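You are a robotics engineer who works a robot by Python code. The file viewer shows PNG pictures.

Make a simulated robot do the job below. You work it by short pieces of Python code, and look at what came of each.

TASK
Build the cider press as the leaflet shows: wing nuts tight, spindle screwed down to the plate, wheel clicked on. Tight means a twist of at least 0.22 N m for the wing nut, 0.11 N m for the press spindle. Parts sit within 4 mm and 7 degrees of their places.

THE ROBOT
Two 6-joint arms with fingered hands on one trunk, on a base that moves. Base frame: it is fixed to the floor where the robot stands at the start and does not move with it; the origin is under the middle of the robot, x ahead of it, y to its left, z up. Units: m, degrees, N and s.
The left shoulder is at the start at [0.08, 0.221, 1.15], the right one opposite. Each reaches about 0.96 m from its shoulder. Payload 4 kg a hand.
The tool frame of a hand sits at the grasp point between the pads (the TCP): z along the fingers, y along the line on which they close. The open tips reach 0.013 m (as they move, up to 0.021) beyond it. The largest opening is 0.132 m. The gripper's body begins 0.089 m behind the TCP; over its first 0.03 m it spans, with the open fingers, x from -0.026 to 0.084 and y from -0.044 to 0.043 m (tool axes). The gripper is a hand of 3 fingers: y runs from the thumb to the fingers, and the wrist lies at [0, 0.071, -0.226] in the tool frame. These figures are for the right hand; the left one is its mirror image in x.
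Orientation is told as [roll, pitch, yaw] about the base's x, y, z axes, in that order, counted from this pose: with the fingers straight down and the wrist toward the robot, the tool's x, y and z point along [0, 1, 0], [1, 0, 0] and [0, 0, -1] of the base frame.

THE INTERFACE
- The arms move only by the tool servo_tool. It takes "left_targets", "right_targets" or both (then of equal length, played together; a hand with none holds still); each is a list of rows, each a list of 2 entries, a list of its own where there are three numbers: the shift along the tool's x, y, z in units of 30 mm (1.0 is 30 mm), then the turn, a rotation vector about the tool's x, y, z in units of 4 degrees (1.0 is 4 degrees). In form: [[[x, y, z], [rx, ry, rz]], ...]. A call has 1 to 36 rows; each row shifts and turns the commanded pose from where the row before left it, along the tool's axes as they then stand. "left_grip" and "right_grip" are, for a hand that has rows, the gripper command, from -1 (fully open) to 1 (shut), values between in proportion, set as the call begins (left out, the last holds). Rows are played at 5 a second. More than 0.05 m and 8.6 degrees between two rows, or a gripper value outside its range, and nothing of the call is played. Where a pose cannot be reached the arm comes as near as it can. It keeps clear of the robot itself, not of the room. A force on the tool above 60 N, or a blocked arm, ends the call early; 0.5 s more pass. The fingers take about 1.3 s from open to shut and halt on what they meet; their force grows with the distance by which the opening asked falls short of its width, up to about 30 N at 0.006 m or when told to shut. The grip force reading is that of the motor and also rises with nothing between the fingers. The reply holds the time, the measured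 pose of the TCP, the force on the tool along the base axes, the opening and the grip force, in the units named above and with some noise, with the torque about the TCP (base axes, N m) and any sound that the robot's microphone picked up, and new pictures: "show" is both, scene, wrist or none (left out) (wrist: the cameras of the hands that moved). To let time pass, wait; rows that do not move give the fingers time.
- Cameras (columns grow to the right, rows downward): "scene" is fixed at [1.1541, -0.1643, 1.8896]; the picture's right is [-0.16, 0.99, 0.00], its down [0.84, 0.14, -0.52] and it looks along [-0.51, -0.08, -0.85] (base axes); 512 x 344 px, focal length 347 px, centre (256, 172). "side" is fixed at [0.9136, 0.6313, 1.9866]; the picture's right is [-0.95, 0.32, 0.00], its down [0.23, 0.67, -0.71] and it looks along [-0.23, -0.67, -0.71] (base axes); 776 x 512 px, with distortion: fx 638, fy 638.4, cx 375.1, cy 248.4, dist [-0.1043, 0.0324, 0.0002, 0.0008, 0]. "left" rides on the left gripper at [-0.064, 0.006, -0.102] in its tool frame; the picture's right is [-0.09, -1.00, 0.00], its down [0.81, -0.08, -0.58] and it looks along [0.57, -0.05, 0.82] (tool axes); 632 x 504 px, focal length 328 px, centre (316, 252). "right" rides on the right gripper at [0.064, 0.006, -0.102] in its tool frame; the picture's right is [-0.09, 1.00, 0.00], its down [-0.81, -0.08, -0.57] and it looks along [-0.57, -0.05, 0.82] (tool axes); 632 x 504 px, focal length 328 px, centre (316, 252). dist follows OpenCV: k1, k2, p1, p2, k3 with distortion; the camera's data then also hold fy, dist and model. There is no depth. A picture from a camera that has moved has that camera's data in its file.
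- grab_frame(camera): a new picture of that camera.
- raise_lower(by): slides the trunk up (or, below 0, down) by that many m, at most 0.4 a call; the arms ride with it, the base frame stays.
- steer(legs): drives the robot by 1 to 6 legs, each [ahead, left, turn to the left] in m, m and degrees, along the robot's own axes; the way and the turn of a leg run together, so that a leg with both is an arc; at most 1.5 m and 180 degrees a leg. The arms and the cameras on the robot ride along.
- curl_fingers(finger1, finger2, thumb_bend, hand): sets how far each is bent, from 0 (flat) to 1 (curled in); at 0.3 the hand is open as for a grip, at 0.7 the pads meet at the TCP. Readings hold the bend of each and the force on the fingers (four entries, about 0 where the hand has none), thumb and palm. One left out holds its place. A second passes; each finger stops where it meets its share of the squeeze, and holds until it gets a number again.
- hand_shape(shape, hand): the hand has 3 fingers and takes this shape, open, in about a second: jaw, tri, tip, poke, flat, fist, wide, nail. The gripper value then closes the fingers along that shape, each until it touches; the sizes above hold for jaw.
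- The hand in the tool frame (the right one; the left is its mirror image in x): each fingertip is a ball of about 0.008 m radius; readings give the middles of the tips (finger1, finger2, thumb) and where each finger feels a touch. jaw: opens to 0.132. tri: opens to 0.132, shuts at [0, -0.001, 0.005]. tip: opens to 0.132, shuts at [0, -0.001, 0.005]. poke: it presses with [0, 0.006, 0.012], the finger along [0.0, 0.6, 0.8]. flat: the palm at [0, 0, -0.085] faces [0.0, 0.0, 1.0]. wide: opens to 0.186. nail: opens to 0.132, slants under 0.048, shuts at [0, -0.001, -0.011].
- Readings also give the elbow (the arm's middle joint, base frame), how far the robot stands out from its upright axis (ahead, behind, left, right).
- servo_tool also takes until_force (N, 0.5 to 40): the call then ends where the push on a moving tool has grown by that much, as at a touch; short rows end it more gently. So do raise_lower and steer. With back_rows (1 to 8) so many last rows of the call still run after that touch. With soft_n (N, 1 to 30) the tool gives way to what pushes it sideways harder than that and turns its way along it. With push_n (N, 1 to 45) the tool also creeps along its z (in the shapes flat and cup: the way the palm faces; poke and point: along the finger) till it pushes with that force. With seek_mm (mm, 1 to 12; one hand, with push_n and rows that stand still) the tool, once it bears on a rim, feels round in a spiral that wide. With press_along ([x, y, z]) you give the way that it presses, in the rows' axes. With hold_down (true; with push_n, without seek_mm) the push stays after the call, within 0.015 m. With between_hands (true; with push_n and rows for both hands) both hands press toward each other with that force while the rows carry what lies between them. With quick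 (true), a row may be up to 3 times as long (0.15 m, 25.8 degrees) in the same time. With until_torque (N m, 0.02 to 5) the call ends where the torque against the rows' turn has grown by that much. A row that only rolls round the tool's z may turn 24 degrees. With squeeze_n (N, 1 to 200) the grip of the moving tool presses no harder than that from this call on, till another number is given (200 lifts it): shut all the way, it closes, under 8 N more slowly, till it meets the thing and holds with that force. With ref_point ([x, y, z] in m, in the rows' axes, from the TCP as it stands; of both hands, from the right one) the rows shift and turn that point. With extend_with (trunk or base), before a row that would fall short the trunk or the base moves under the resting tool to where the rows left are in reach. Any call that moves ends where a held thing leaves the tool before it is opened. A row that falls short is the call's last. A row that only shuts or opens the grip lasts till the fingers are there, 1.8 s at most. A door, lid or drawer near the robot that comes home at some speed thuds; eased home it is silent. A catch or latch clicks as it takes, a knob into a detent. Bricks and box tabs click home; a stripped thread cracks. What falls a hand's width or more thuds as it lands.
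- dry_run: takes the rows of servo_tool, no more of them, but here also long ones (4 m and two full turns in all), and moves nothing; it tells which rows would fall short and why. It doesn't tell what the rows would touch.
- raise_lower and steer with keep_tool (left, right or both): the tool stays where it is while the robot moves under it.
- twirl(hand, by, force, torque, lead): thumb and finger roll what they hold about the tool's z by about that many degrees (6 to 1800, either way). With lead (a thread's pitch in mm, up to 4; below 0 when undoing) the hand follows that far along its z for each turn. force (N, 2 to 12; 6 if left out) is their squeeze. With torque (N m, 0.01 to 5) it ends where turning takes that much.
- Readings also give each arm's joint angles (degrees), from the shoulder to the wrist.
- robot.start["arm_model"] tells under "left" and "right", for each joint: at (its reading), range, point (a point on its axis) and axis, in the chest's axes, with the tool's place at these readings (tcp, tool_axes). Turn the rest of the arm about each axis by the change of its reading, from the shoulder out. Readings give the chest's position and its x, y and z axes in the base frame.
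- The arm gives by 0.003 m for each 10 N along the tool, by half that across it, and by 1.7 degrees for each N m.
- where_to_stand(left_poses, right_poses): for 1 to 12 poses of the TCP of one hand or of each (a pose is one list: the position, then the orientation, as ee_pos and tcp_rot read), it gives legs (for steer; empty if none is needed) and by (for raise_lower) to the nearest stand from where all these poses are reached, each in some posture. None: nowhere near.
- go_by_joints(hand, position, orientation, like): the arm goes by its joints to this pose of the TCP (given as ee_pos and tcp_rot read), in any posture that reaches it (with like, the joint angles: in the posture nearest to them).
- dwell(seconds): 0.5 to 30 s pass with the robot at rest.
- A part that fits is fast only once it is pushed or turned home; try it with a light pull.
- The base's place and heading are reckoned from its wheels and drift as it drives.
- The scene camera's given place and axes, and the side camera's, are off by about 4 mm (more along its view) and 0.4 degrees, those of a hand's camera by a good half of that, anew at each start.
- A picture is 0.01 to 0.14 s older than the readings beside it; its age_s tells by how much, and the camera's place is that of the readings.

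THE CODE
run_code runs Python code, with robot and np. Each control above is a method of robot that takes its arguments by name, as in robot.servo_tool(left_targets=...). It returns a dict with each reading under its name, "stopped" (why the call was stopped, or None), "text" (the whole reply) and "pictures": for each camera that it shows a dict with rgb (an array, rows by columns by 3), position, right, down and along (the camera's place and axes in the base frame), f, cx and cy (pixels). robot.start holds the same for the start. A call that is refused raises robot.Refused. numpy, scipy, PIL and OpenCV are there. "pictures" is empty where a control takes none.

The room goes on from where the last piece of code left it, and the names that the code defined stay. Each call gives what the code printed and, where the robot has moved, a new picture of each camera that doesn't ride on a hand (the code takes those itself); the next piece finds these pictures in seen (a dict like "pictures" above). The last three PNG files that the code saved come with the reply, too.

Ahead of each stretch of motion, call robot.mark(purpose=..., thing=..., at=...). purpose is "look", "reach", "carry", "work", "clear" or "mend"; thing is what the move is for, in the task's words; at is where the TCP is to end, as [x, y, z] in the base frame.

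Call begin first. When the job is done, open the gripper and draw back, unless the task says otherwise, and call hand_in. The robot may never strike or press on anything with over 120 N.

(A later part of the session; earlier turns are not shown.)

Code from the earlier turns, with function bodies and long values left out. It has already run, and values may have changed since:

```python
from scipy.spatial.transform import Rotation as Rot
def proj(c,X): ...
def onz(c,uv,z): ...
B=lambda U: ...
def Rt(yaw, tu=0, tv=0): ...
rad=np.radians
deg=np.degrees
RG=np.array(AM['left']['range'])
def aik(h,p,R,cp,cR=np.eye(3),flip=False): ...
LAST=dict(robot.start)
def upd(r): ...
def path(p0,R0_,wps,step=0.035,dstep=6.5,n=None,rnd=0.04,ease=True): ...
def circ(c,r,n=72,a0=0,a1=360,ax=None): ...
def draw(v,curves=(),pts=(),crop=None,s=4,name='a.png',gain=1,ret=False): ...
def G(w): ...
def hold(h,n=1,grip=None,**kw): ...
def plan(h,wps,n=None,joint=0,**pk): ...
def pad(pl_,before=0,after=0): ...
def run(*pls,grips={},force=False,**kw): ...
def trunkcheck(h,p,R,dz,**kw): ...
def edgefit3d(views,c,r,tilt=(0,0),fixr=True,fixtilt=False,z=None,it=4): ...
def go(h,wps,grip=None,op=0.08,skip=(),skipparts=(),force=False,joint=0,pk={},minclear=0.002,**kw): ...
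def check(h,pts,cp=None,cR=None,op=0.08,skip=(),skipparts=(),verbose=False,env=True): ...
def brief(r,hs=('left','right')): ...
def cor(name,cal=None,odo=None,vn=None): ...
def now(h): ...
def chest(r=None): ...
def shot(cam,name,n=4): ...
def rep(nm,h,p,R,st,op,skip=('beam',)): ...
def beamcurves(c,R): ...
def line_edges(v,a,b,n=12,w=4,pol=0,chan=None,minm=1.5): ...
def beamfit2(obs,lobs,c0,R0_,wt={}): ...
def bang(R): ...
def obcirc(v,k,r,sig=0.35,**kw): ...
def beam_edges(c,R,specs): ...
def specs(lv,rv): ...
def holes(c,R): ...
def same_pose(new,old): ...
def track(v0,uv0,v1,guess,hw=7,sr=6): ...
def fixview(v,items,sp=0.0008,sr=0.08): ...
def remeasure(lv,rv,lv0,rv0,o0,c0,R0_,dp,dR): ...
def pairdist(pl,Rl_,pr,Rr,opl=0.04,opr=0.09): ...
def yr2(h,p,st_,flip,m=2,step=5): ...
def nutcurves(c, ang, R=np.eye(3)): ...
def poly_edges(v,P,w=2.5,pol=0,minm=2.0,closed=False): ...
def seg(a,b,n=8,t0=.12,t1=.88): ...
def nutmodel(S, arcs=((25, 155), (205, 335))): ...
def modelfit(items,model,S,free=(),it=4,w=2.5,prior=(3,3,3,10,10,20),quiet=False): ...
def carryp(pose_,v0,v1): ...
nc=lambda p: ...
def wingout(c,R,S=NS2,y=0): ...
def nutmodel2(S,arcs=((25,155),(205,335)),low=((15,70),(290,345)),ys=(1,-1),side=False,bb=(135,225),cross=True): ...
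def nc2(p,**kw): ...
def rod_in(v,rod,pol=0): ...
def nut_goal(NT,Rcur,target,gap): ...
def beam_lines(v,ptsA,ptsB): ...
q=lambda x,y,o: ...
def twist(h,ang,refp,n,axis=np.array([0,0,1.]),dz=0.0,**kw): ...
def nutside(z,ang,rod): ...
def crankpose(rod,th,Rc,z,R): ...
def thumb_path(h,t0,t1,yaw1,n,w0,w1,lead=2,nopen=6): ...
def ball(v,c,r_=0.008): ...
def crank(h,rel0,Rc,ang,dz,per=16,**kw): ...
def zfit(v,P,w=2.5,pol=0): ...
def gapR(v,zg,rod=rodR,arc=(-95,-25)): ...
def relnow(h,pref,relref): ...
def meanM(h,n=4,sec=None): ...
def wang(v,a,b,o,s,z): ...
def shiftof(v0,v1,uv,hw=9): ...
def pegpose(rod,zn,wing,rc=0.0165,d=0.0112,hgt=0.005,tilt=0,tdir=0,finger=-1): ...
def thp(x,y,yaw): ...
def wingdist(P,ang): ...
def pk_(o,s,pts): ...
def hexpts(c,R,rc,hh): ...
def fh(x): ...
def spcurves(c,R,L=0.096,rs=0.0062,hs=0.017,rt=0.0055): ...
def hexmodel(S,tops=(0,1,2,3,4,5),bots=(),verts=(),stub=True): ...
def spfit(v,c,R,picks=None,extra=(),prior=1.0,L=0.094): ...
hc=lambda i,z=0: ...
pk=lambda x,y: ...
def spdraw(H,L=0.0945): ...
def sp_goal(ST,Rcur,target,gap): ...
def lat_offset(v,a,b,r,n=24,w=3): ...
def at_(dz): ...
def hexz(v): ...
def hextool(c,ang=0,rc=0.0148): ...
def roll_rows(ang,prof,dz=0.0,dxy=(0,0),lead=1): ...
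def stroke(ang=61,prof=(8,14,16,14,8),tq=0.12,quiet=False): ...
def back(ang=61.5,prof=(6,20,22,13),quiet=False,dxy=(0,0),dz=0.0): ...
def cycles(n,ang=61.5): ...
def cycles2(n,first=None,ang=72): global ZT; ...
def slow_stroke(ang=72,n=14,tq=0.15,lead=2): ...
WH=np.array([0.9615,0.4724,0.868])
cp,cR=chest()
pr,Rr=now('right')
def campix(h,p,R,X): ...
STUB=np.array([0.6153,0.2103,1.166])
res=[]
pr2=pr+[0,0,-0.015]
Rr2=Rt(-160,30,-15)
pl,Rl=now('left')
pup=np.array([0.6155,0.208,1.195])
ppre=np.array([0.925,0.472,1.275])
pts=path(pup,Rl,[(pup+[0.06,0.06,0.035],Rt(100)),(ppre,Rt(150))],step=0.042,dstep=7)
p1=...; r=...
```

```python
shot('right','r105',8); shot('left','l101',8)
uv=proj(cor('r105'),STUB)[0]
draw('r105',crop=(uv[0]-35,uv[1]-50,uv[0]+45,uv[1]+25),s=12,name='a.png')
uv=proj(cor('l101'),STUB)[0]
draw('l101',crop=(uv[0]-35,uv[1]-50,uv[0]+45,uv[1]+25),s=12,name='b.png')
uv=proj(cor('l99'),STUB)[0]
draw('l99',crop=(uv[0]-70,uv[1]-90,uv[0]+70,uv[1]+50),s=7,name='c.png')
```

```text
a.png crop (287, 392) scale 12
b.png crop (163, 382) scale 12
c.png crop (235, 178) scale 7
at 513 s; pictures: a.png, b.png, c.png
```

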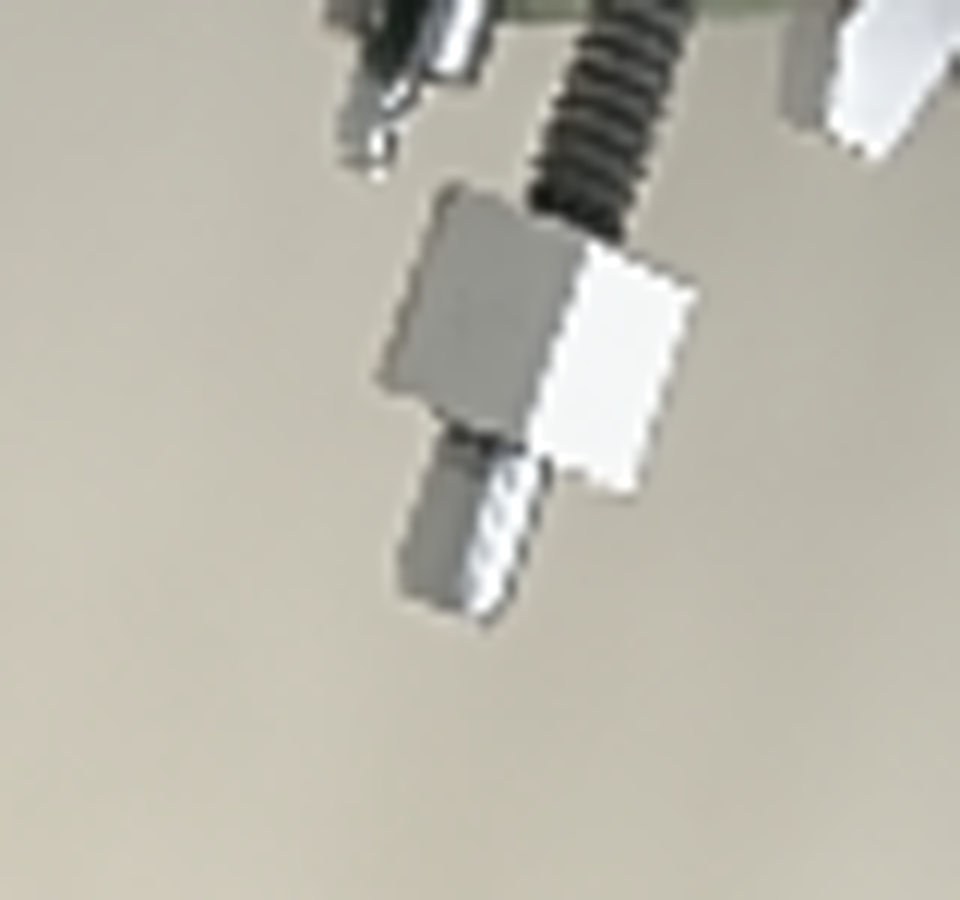

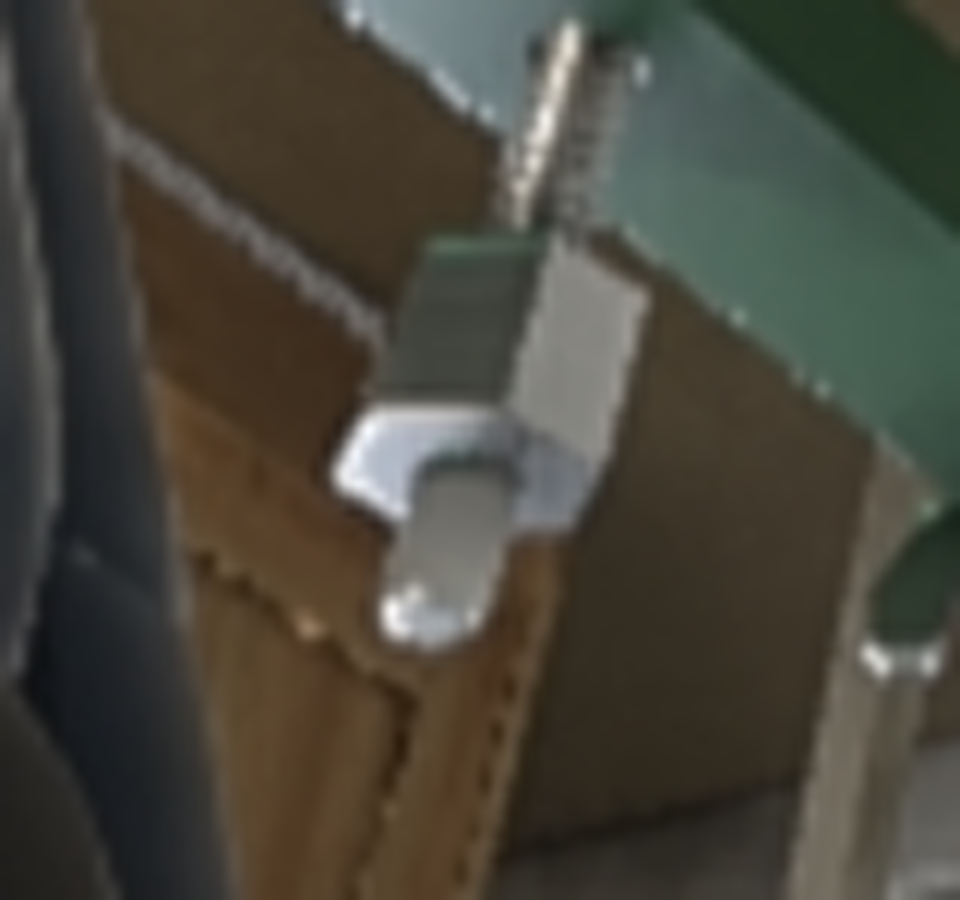

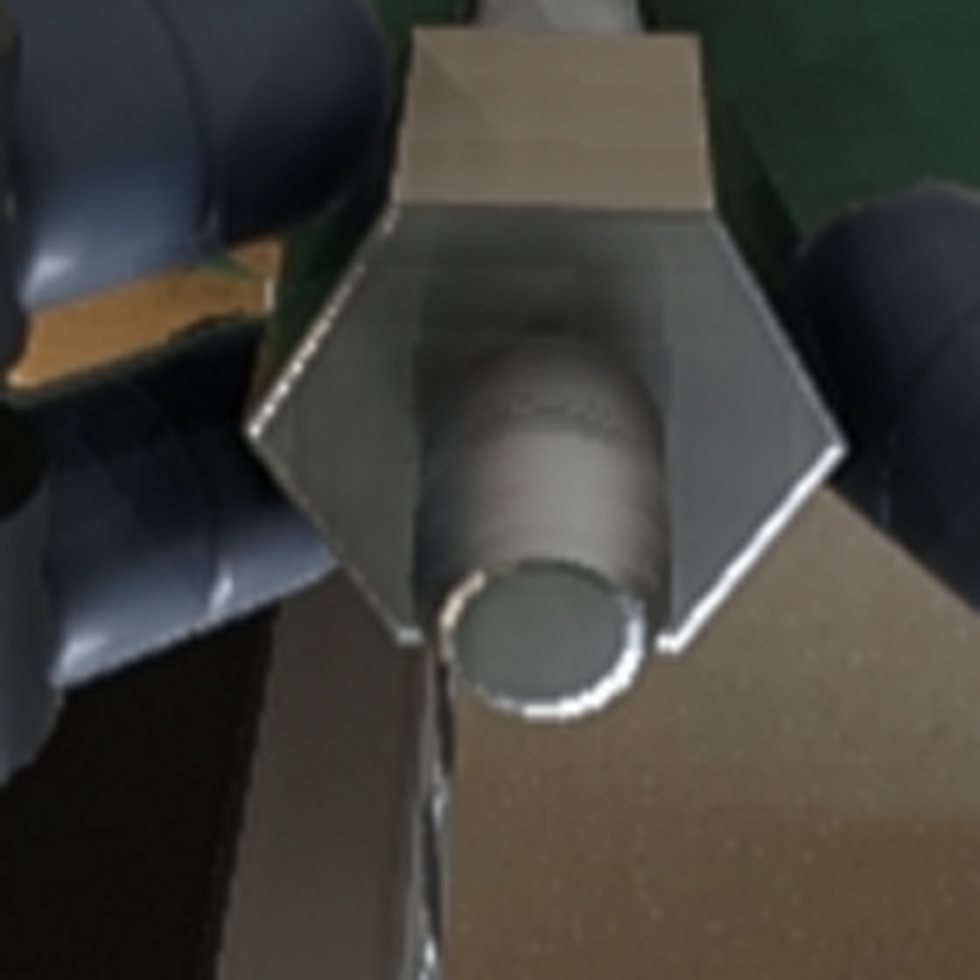

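```python
pl,Rl=now('left')
trunkcheck('left',pl,Rl,-0.345,op=0.048)
robot.mark(purpose='reach',thing='wheel',at=[float(x) for x in B(pl+[0,0,-0.345])])
r=upd(robot.raise_lower(by=-0.345,keep_tool='right')); brief(r,('left','right'))
st=chest(); print(st[0]); print(r['stopped'])
shot('left','l102',6)
draw('l102',curves=[circ((WH[0],WH[1],0.845),0.0475),circ(WH,0.0135)],s=2,name='a.png')
```

```text
left trunk move clear (0.056, 'block', 'fing', np.float64(1.0))
left T [0.9228 0.4756 0.93  ] [  0.2   0.  147.3] F [ 0.6 -0.2 -0.3] M [-0.016  0.027 -0.03 ] w 0.047 gf 0.1 q [-15  54   0  59  19 -78 153]
right T [ 0.7307 -0.1204  1.1045] [ -23.8   23.8 -161.1] F [ 0.3  0.  -0.1] M [-0.034 -0.023  0.01 ] w 0.0924 gf 0.1 q [  60   44    0  105 -104  108  -10]
[0.1739 0.3221 1.2415]
None
a.png crop (0, 0) scale 2
at 519 s; pictures: scene, side, a.png
```

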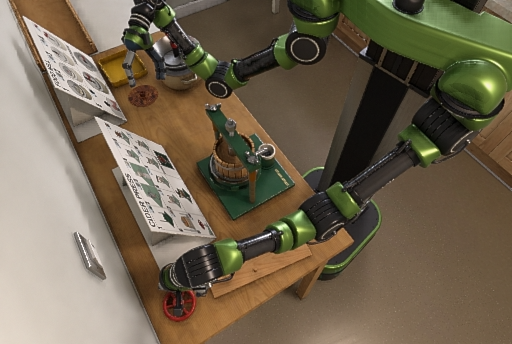

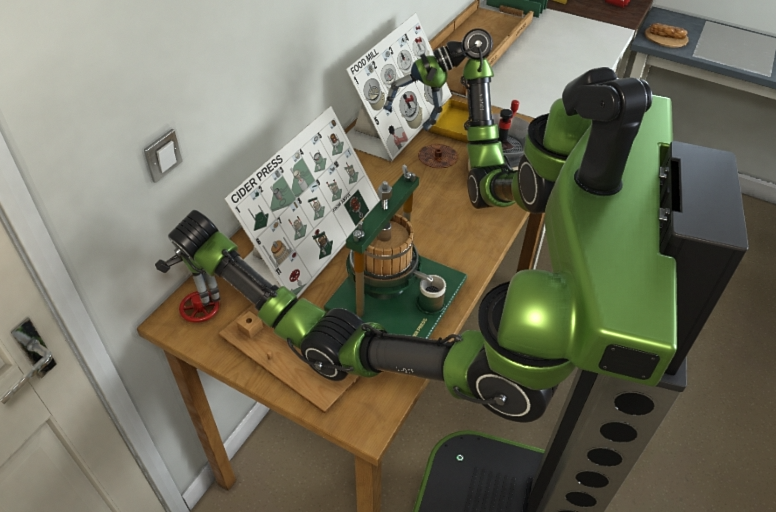

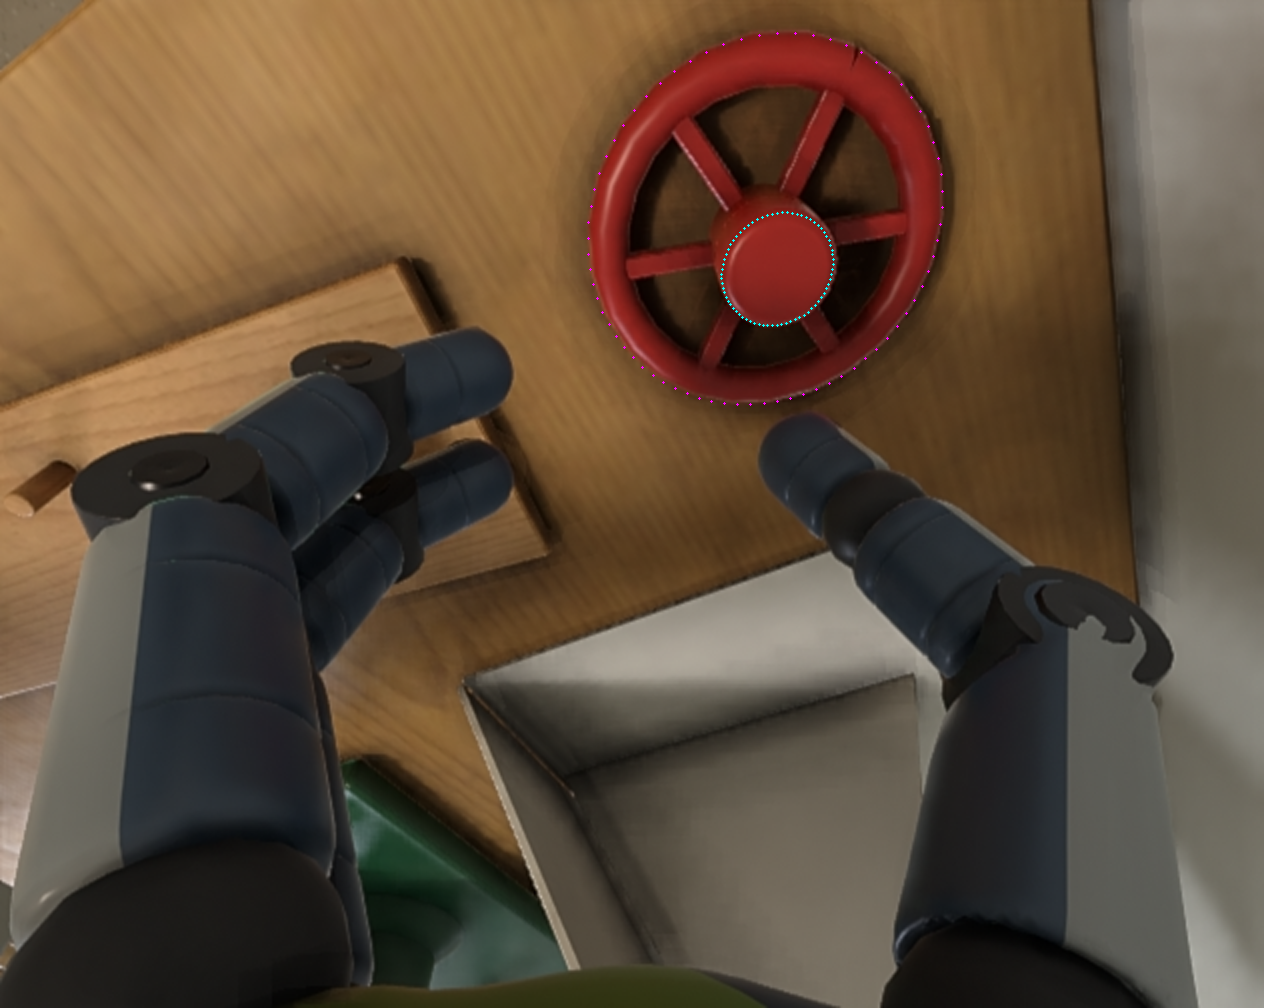

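```python
draw('l102',crop=(285,5,485,215),s=5,name='a.png',gain=1.3)
for nm,uv in (('spoke1',(416,47)),('spoke2',(451,111)),('spoke3',(413,173)),('spoke4',(355,181)),('spoke5',(314,133)),('spoke6',(341,62))):
    P=onz(cor('l102'),uv,0.848); d=P-WH; print(nm,np.hypot(*d[:2]).round(4),deg(np.arctan2(d[1],d[0])).round(1))
```

```text
a.png crop (285, 5) scale 5
spoke1 0.0378 44.2
spoke2 0.0362 -15.8
spoke3 0.0344 -78.9
spoke4 0.0343 -138.4
spoke5 0.0369 159.1
spoke6 0.0377 101.0
at 519 s; pictures: a.png
```

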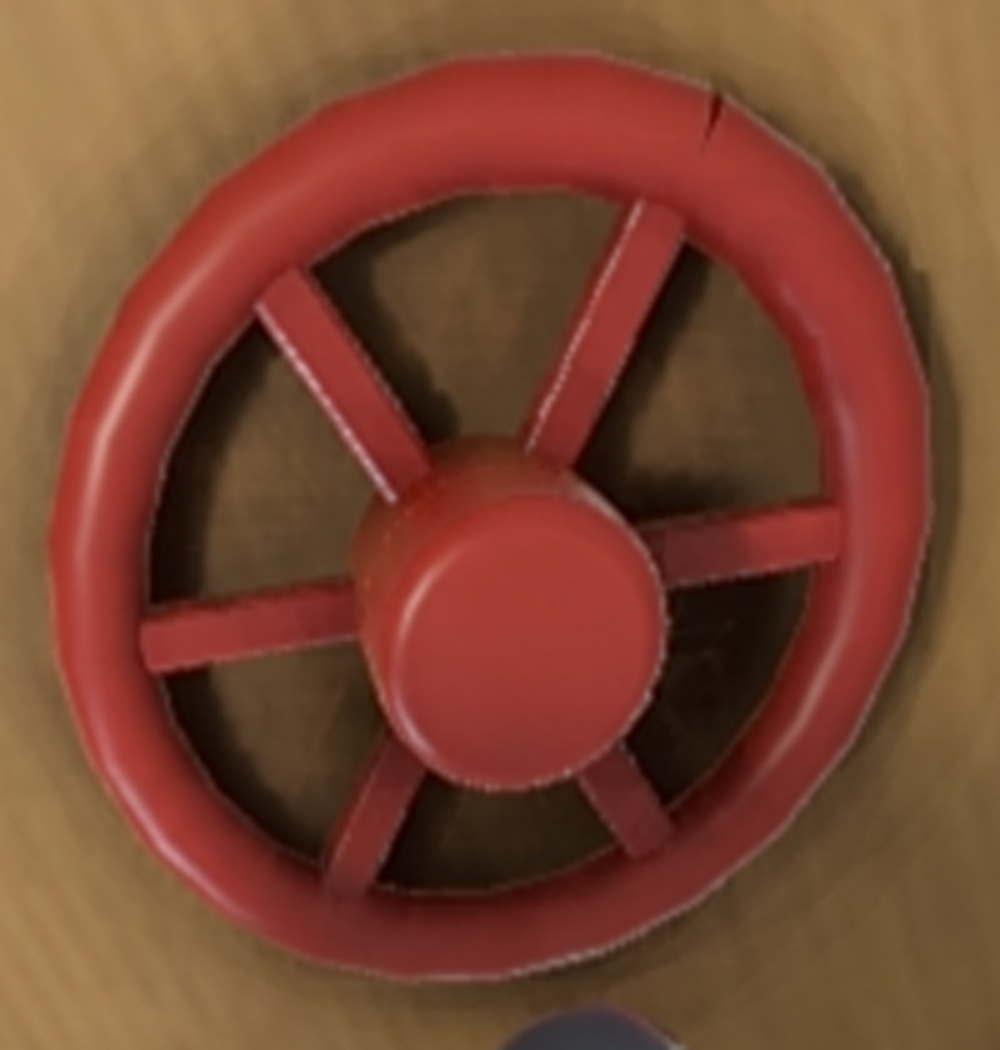

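```python
from scipy.ndimage import map_coordinates
from scipy.optimize import least_squares
def redmap(cam):
    im=np.clip(cam['rgb'],0,255); return (im[...,0]-1.75*im[...,1]+0.25*im[...,2])
def torus_sil(campos,c,A,Rm,rt,n=120):
    ph=np.linspace(0,2*np.pi,n,endpoint=False)
    er=np.c_[np.cos(ph),np.sin(ph),0*ph]@A.T; t=np.c_[-np.sin(ph),np.cos(ph),0*ph]@A.T
    C=c+Rm*er; d=C-campos; dp=d-(d*t).sum(1)[:,None]*t; L=np.linalg.norm(dp,axis=1)[:,None]; dp=dp/L
    nn=np.cross(t,dp); nn*=np.sign((nn*er).sum(1))[:,None]
    s=rt/L; co=np.sqrt(1-s*s)
    return [(C+rt*(sg*nn*co-dp*s),sg*nn) for sg in (1,-1)]
def red_edges(cam,P,N,w=3,minc=12,rm=None):
    rm=redmap(cam) if rm is None else rm
    uv=proj(cam,P); nn=proj(cam,P+1e-4*N)-uv; nn/=np.linalg.norm(nn,axis=1)[:,None]
    s=np.arange(-w-1.5,w+1.51,0.25); out=[]
    for i in range(len(P)):
        q=uv[i]+s[:,None]*nn[i]
        if q.min()<1 or q[:,0].max()>rm.shape[1]-2 or q[:,1].max()>rm.shape[0]-2: continue
        f=map_coordinates(rm,[q[:,1]-PO,q[:,0]-PO],order=1)
        g=f[:-8]-f[8:]; j=g.argmax()
        if g[j]<minc or j in (0,len(g)-1) or f[j]<5: continue
        lo=max(j-2,0); hi=min(j+10,len(f)-1); gg=np.clip(-(np.diff(f[lo:hi+1])),0,None); ss=(s[lo:hi]+s[lo+1:hi+1])/2
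        out.append((i,uv[i]+nn[i]*(gg@ss/gg.sum()),nn[i]))
    return out
```

```text
at 519 s; pictures: none, as the robot has not moved
```

```python
PO=0.5
def cap_sil(campos,c,A,rc,hc,n=60):
    # far half of the cap's top edge (seen against the background)
    ph=np.linspace(0,2*np.pi,n,endpoint=False); er=np.c_[np.cos(ph),np.sin(ph),0*ph]@A.T
    P=c+A[:,2]*hc+rc*er; return P,er
def wheelfit(views,c,tilt=(0,0),dims=(0.042,0.005),free='xyz',w=3,it=4,quiet=False,mask=None):
    x=np.r_[np.array(c)*1000,tilt,np.array(dims)*1000]; names='xyzabRr'; idx=[names.index(k) for k in free]
    def un(x): return x[:3]/1000,Rot.from_rotvec(rad(np.r_[x[3:5],0])).as_matrix(),x[5]/1000,x[6]/1000
    for k in range(it):
        obs=[]
        for v in views:
            cam=cor(v); rm=redmap(cam)
            for m,(P,N) in enumerate(torus_sil(cam['position'],*un(x))):
                E=red_edges(cam,P,N,w if k<it-1 else 1.0,rm=rm)
                if mask: E=[e for e in E if mask(v,m,e)]
                if E: obs.append((cam,m,np.array([e[0] for e in E]),np.array([e[1] for e in E]),np.array([e[2] for e in E])))
        def fn(d):
            y=x.copy(); y[idx]+=d; o=[]
            for cam,m,ii,uv,nn in obs:
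                o.append(((proj(cam,torus_sil(cam['position'],*un(y))[m][0][ii])-uv)*nn).sum(1))
            return np.concatenate(o+[0.01*d])
        s=least_squares(fn,np.zeros(len(idx)),loss='soft_l1',f_scale=0.3,jac='3-point'); x[idx]+=s.x
    sd=np.sqrt(np.diag(np.linalg.inv(s.jac.T@s.jac)))*0.3
    if not quiet: print(views,'c',x[:3].round(2),'tilt',x[3:5].round(2),'dims',x[5:].round(2),'n',[len(o[2]) for o in obs],'med',np.median(np.abs(s.fun)).round(2),'sd',sd.round(2))
    return un(x)
w1=wheelfit(['l102'],(0.9615,0.4724,0.845),free='xyRr')
w2=wheelfit(['l101'],(0.9615,0.4724,0.845),dims=w1[2:],free='xy',w=2)
w3=wheelfit(['l101','l102'],w1[0],dims=w1[2:],free='xyzRr',w=2)
w4=wheelfit(['l102'],w1[0],dims=w1[2:],free='xyabRr',w=2)
cam=cor('l102'); S=torus_sil(cam['position'],*w1)
for hz in (0.866,0.868,0.870):
    e=edgefit3d([('l102',dict(a0=150,a1=330,w=2))],np.r_[w1[0][:2],hz],0.0135,fixr=False,fixtilt=True,z=hz); print(hz,e['c'].round(4),e['r'],e['rms'])
draw('l102',curves=[S[0][0],S[1][0],circ(np.r_[w1[0][:2],0.868],0.0135),circ(np.r_[w1[0][:2],0.840],0.0135),circ(np.r_[w1[0][:2],0.848],0.0135)],crop=(285,5,485,215),s=5,name='a.png',gain=1.3)
```

```text
['l102'] c [961.62 473.38 845.  ] tilt [0. 0.] dims [41.74  4.97] n [120, 99] med 0.23 sd [0.02 0.02 0.02 0.01]
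['l101'] c [960.72 472.85 845.  ] tilt [0. 0.] dims [41.74  4.97] n [120, 105] med 0.21 sd [0.05 0.05]
['l101', 'l102'] c [961.6  472.88 843.49] tilt [0. 0.] dims [42.07  5.01] n [115, 101, 120, 100] med 0.33 sd [0.02 0.07 0.24 0.05 0.02]
['l102'] c [961.64 473.29 845.  ] tilt [0.67 0.2 ] dims [41.81  4.97] n [120, 99] med 0.24 sd [0.03 0.03 0.19 0.2  0.03 0.01]
0.866 [0.9635 0.4734 0.866 ] 0.01607 0.42
0.868 [0.962  0.4729 0.868 ] 0.0143 0.1
0.87 [0.9619 0.4735 0.87  ] 0.01411 0.1
a.png crop (285, 5) scale 5
at 519 s; pictures: a.png
```

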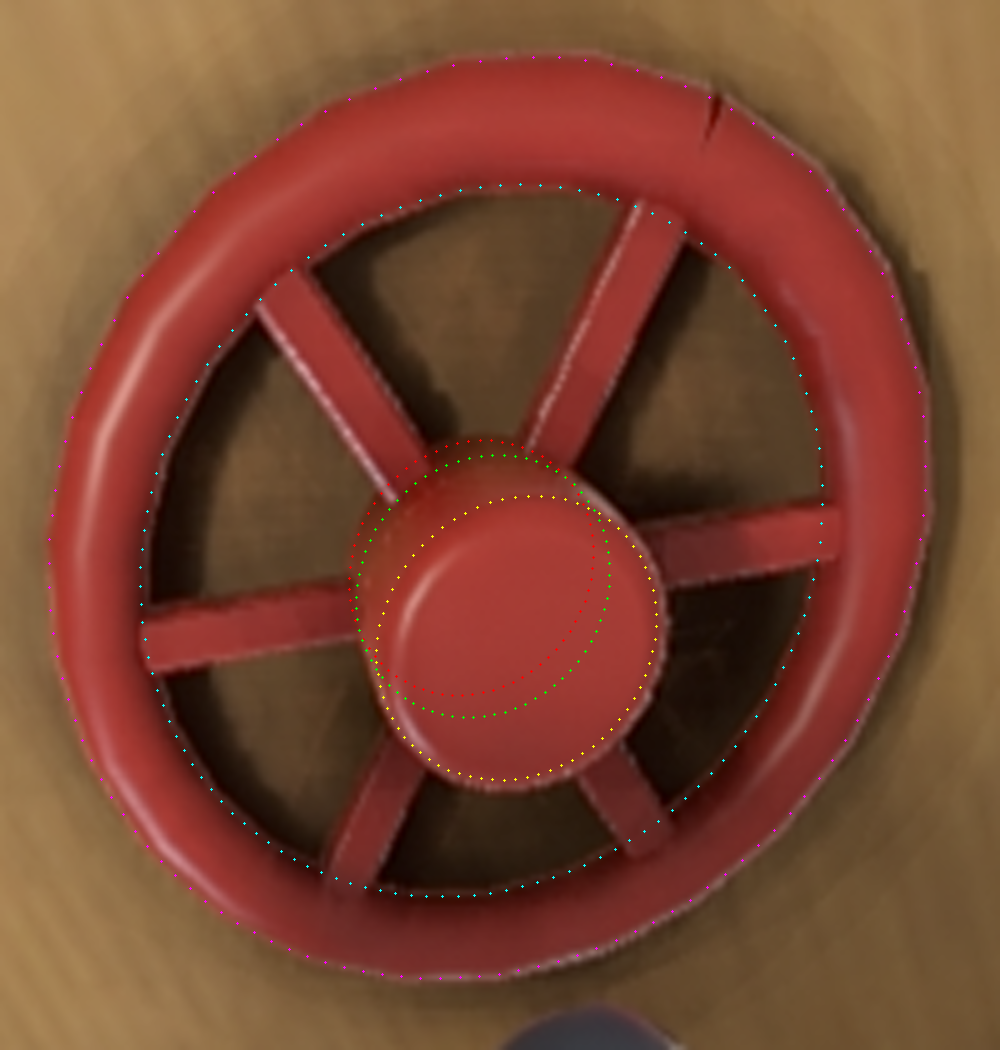

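```python
WC=np.array([0.9616,0.4731,0.845]); Rg=Rt(147)
pg=np.r_[WC[:2],0.8665]-0.0018*Rg[:,1]
robot.mark(purpose='reach',thing='wheel',at=[float(x) for x in B(pg)])
r=go('left',[(pg+[-0.002,0,0.034],Rg),(pg,Rg)],op=0.048,pk=dict(step=0.016,rnd=0.012))
shot('left','l103',6)
w=wheelfit(['l103'],WC,dims=w1[2:],free='xy',w=4)
cam=cor('l103'); S=torus_sil(cam['position'],*w)
p,R=now('left'); print('wheel in tool',(R.T@(w[0]-p)*1000).round(1))
draw('l103',curves=[S[0][0],S[1][0],circ(np.r_[w[0][:2],0.870],0.014)],crop=(170,60,470,340),s=3.5,name='a.png',gain=1.3)
```

```text
left rows 7 margin 15 max dq 7 clear (0.034, 'table', 'fing', 6) q end [-15.  65.   0.  27.  22. -58. 145.]
left T [0.9619 0.4745 0.8655] [  0.2   0.  147.3] F [ 0.  -0.6 -0.3] M [0.021 0.008 0.04 ] w 0.047 gf 0.0 q [-15  62   0  32  22 -60 146]
  at [0.9627 0.4713 0.8657] [  0.13   0.04 147.11] err mm [-0.4 -0.8 -0.8]
['l103'] c [961.88 473.27 845.  ] tilt [0. 0.] dims [41.74  4.97] n [89, 42] med 0.41 sd [0.03 0.02]
wheel in tool [-1.3  1.8 20.6]
a.png crop (170, 60) scale 3.5
at 521 s; pictures: scene, side, a.png
```

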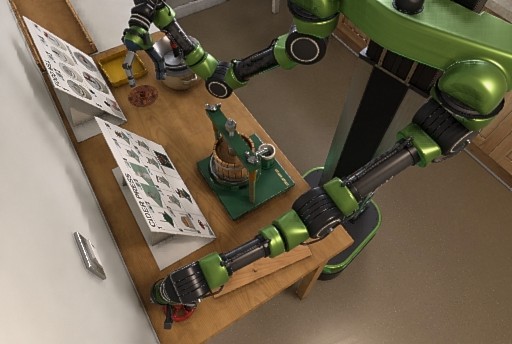

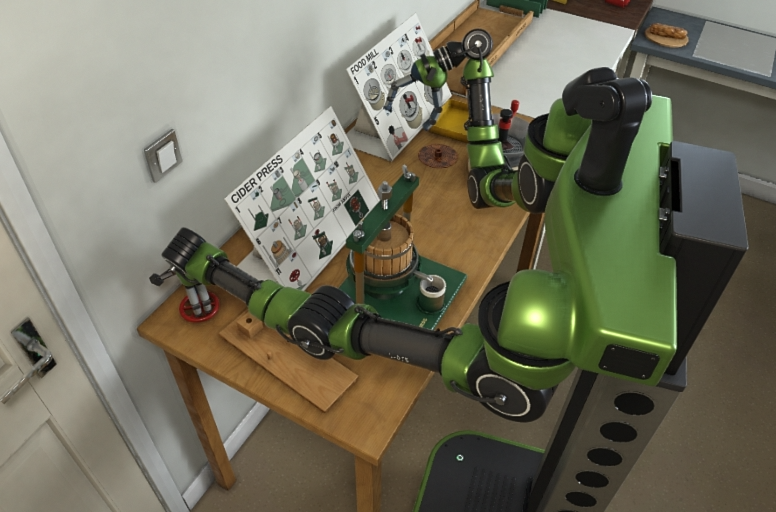

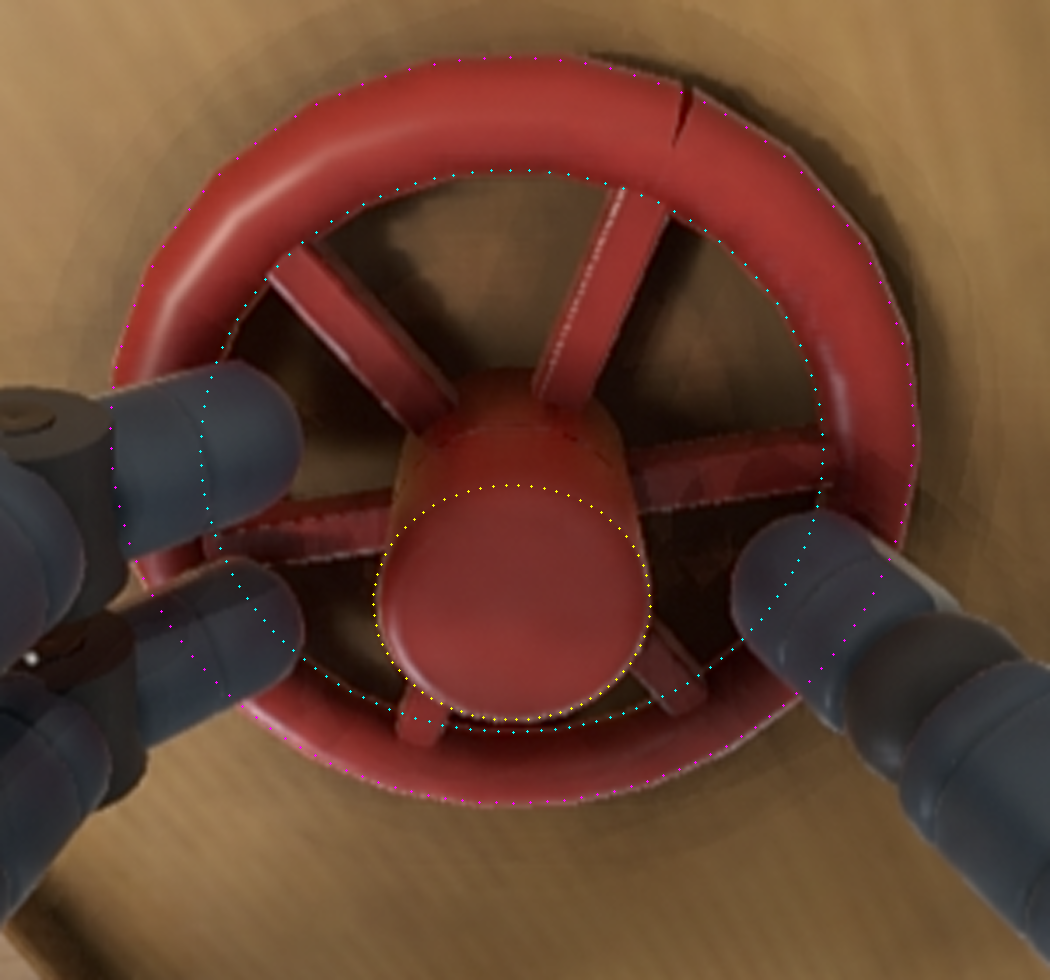

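```python
r=hold('left',4,grip=1,squeeze_n=24)
for k in ('left_finger forces','left_fingertips','left_touch'): print(k,r.get(k))
shot('left','l104',6)
w=wheelfit(['l104'],w[0],dims=w1[2:],free='xyab',w=4)
cam=cor('l104'); S=torus_sil(cam['position'],*w)
p,R=now('left'); print('wheel in tool',(R.T@(w[0]-p)*1000).round(1))
draw('l104',curves=[S[0][0],S[1][0],circ(w[0]+w[1][:,2]*0.025,0.014,ax=w[1])],crop=(170,60,470,340),s=3.5,name='a.png',gain=1.3)
```

```text
left T [0.962  0.474  0.8653] [  0.2   0.  147.3] F [-0.4 -0.3 -0.2] M [ 0.035  0.009 -0.03 ] w 0.0206 gf 16.3 q [-15  62   0  32  21 -60 146]
left_finger forces [9.6, 6.6, 0.0, 0.1, 16.2, 0.1]
left_fingertips [[-0.0121, 0.0185, 0.0051], [0.012, 0.0166, 0.0048], [0.0007, -0.0175, 0.0036]]
left_touch [[-0.0096, 0.0151, 0.0055], [0.007, 0.0131, 0.005], [-0.0012, -0.0118, 0.0041]]
['l104'] c [960.92 474.18 845.  ] tilt [-2.99 -2.2 ] dims [41.74  4.97] n [82, 40] med 0.53 sd [0.04 0.03 0.12 0.28]
wheel in tool [-1.9  3.4 20.4]
a.png crop (170, 60) scale 3.5
at 523 s; pictures: scene, side, a.png
```

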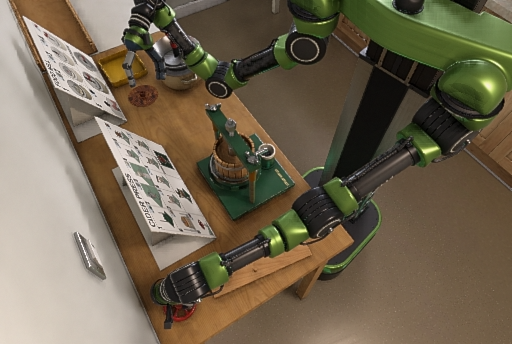

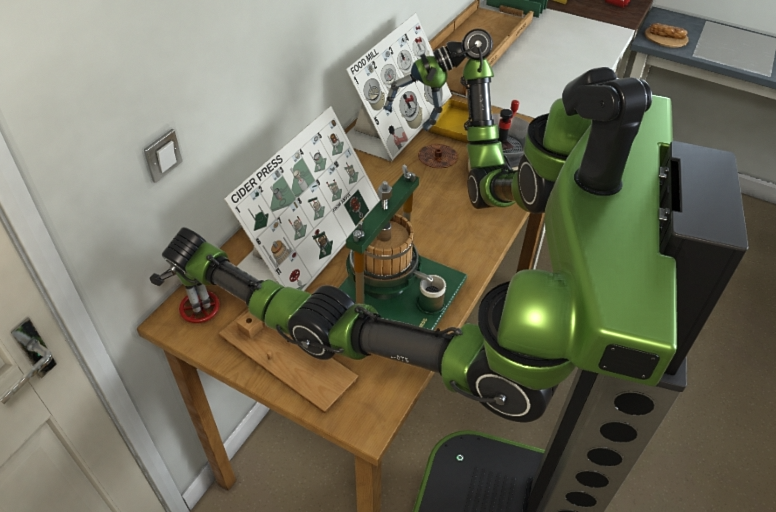

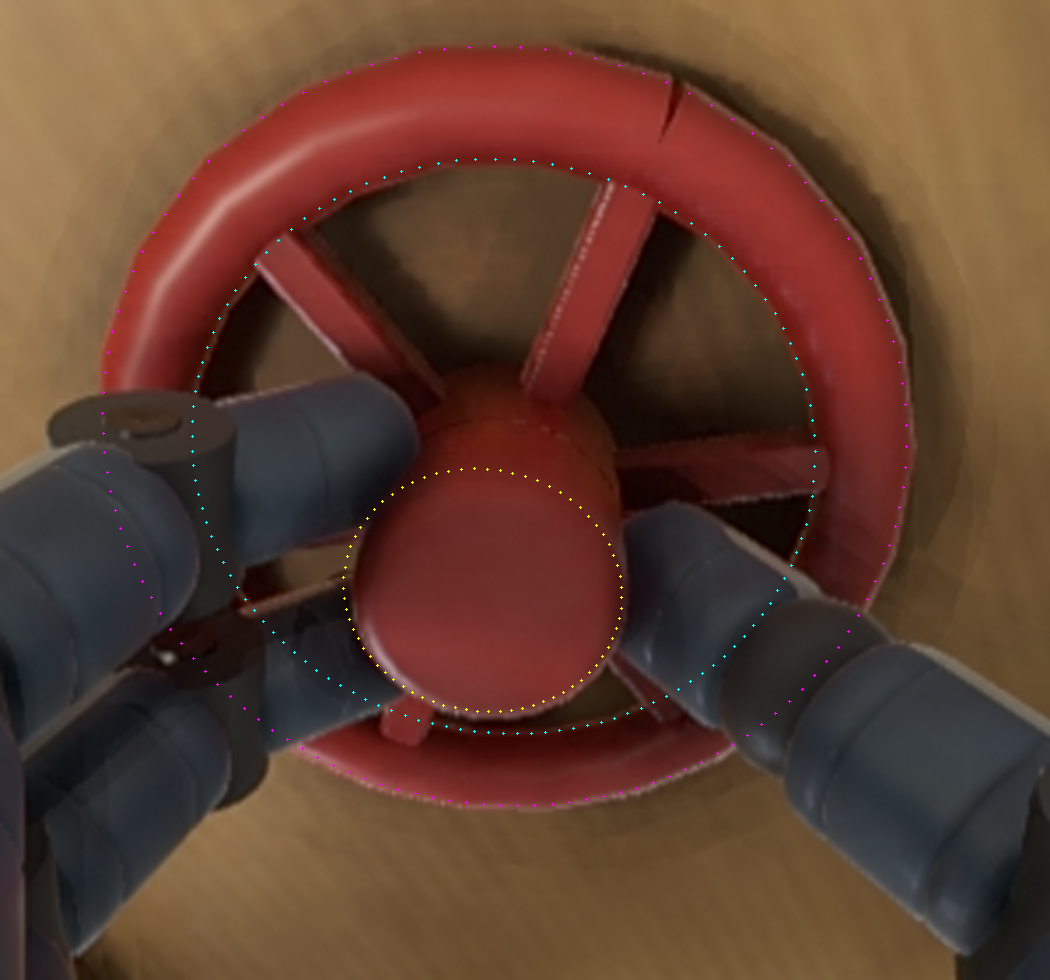

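```python
p,R=now('left'); plift=np.array([0.925,0.472,0.905])
robot.mark(purpose='carry',thing='wheel',at=[float(x) for x in B(plift)])
r=go('left',[(p+[0,0,0.022],Rg),(plift,Rg)],op=0.022,pk=dict(step=0.016,rnd=0.012))
for k in ('left_finger forces','left_fingertips','left_touch'): print(k,r.get(k))
shot('left','l105',6)
p,R=now('left')
w=wheelfit(['l105'],p+R@np.array([-0.0019,0.0034,0.0204]),dims=w1[2:],free='xyzab',w=4)
cam=cor('l105'); S=torus_sil(cam['position'],*w)
print('wheel in tool',(R.T@(w[0]-p)*1000).round(1))
draw('l105',curves=[S[0][0],S[1][0],circ(w[0]+w[1][:,2]*0.025,0.014,ax=w[1])],crop=(170,60,470,340),s=3.5,name='a.png',gain=1.3)
```

```text
left rows 6 margin 17 max dq 7 clear (0.04, 'table', 'fing', 0) q end [-15.  54.   0.  55.  19. -74. 151.]
left T [0.9234 0.474  0.9062] [  0.2   0.  147.3] F [ 0.2 -0.8 -1.4] M [0.   0.   0.02] w 0.0206 gf 24.3 q [-15  53   0  58  19 -75 152]
  at [0.9246 0.4715 0.907 ] [  0.24  -0.02 147.18] err mm [-0.4 -0.5  2. ]
left_finger forces [12.9, 9.8, 0.0, 0.0, 21.6, 0.0]
left_fingertips [[-0.0121, 0.0185, 0.0051], [0.0122, 0.0158, 0.0045], [0.0002, -0.0156, 0.0036]]
left_touch [[-0.0089, 0.015, 0.0055], [0.0079, 0.0132, 0.0053], [-0.0015, -0.0102, 0.0032]]
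['l105'] c [922.9  474.89 887.74] tilt [-1.4  -1.65] dims [41.74  4.97] n [80, 66] med 0.36 sd [0.03 0.03 0.1  0.16 0.17]
wheel in tool [-2.   3.2 19.2]
a.png crop (170, 60) scale 3.5
at 526 s; pictures: scene, side, a.png
```

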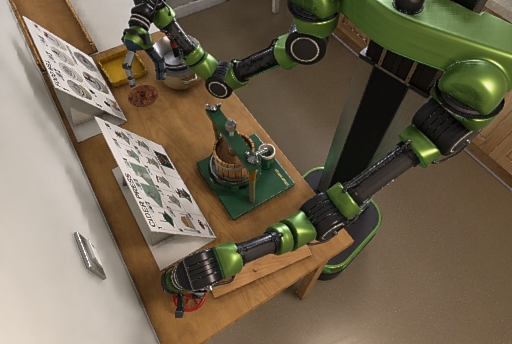

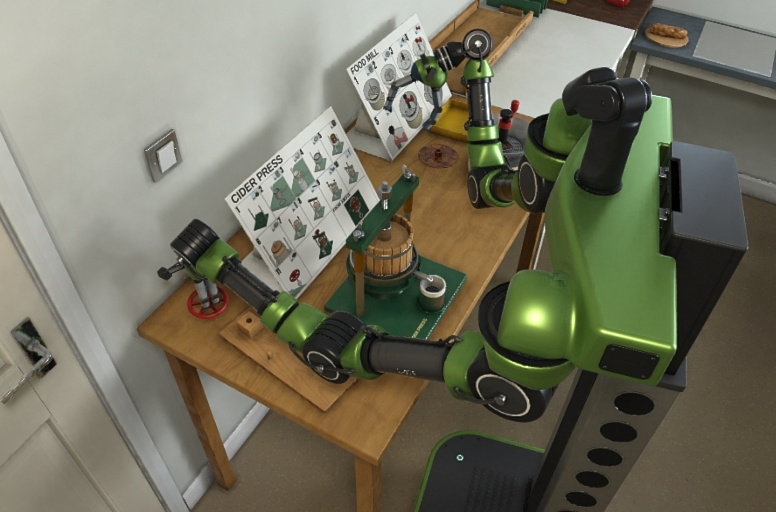

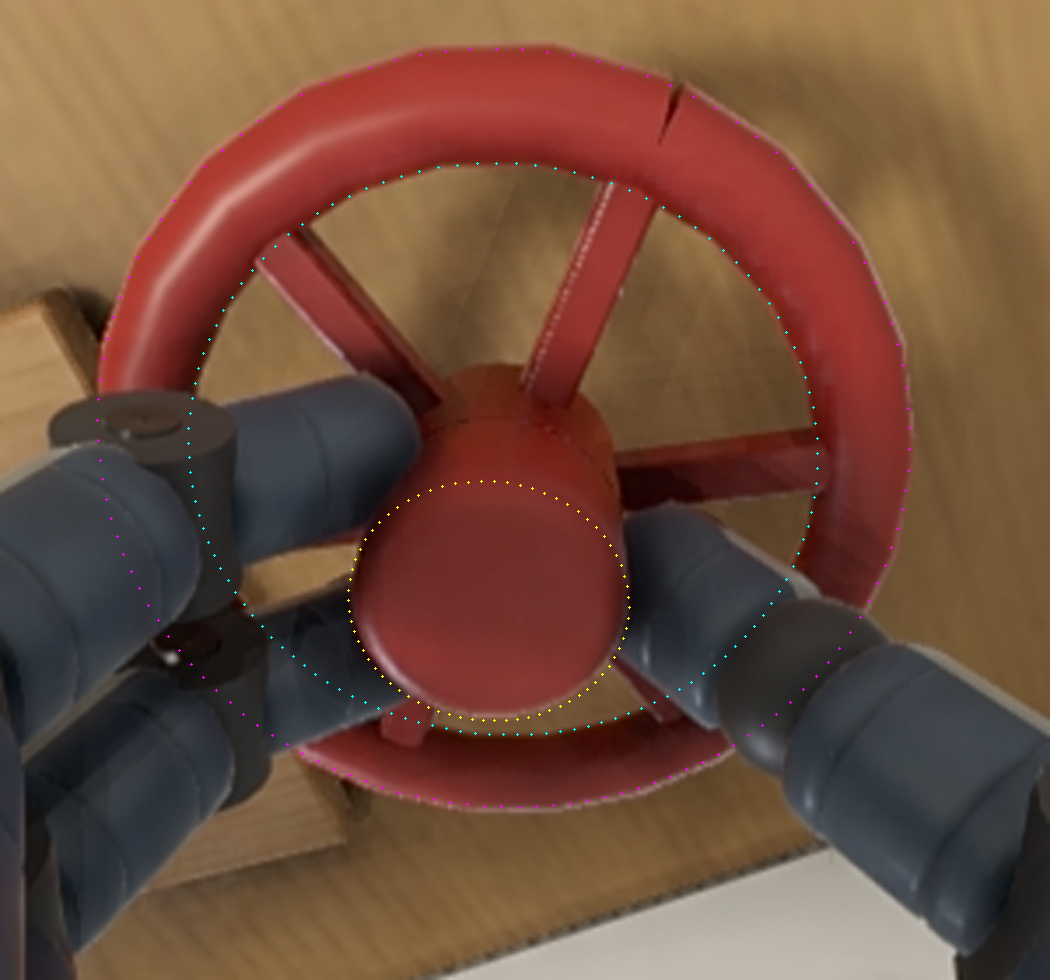

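```python
pl,Rl=now('left'); WT_c=Rl.T@(w[0]-pl); WT_A=Rl.T@w[1]
trunkcheck('left',pl,Rl,0.338,op=0.022)
robot.mark(purpose='carry',thing='wheel',at=[float(x) for x in B(pl+[0,0,0.338])])
r=upd(robot.raise_lower(by=0.338,keep_tool='right')); brief(r,('left','right'))
st=chest(); print(st[0]); print(r['stopped'])
shot('left','l106',6); shot('right','r106',8)
p,R=now('left')
w=wheelfit(['l106'],p+R@WT_c,tilt=(-1.4,-1.65),dims=w1[2:],free='xyzab',w=3)
print('wheel in tool',(R.T@(w[0]-p)*1000).round(1))
cam=cor('l106'); S=torus_sil(cam['position'],*w)
draw('l106',curves=[S[0][0],S[1][0]],s=1.5,name='a.png',gain=1.2)
S=torus_sil(cor('r106')['position'],*w)
draw('r106',curves=[S[0][0],circ(STUB-[0,0,0.002],0.006,24)],s=2,name='b.png')
```

```text
left trunk move clear (0.053, 'block', 'fing', np.float64(0.0))
left T [0.9244 0.4744 1.2441] [  0.2   0.  147.3] F [ 0.1 -0.1 -1.9] M [ 0.001 -0.014  0.   ] w 0.0206 gf 23.8 q [-15  54   0  58  19 -76 152]
right T [ 0.7307 -0.1213  1.1042] [ -23.6   24.  -160.9] F [-0.1 -1.3 -0.2] M [-0.02  -0.022 -0.02 ] w 0.0924 gf 0.1 q [  60   18    0   84 -112   92  -55]
[0.1757 0.3213 1.5728]
None
['l106'] c [ 923.59  475.19 1224.21] tilt [-1.09 -1.36] dims [41.74  4.97] n [81, 66] med 0.4 sd [0.03 0.03 0.1  0.17 0.19]
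wheel in tool [-2.   3.1 19.2]
a.png crop (0, 0) scale 1.5
b.png crop (0, 0) scale 2
at 531 s; pictures: scene, side, a.png, b.png
```

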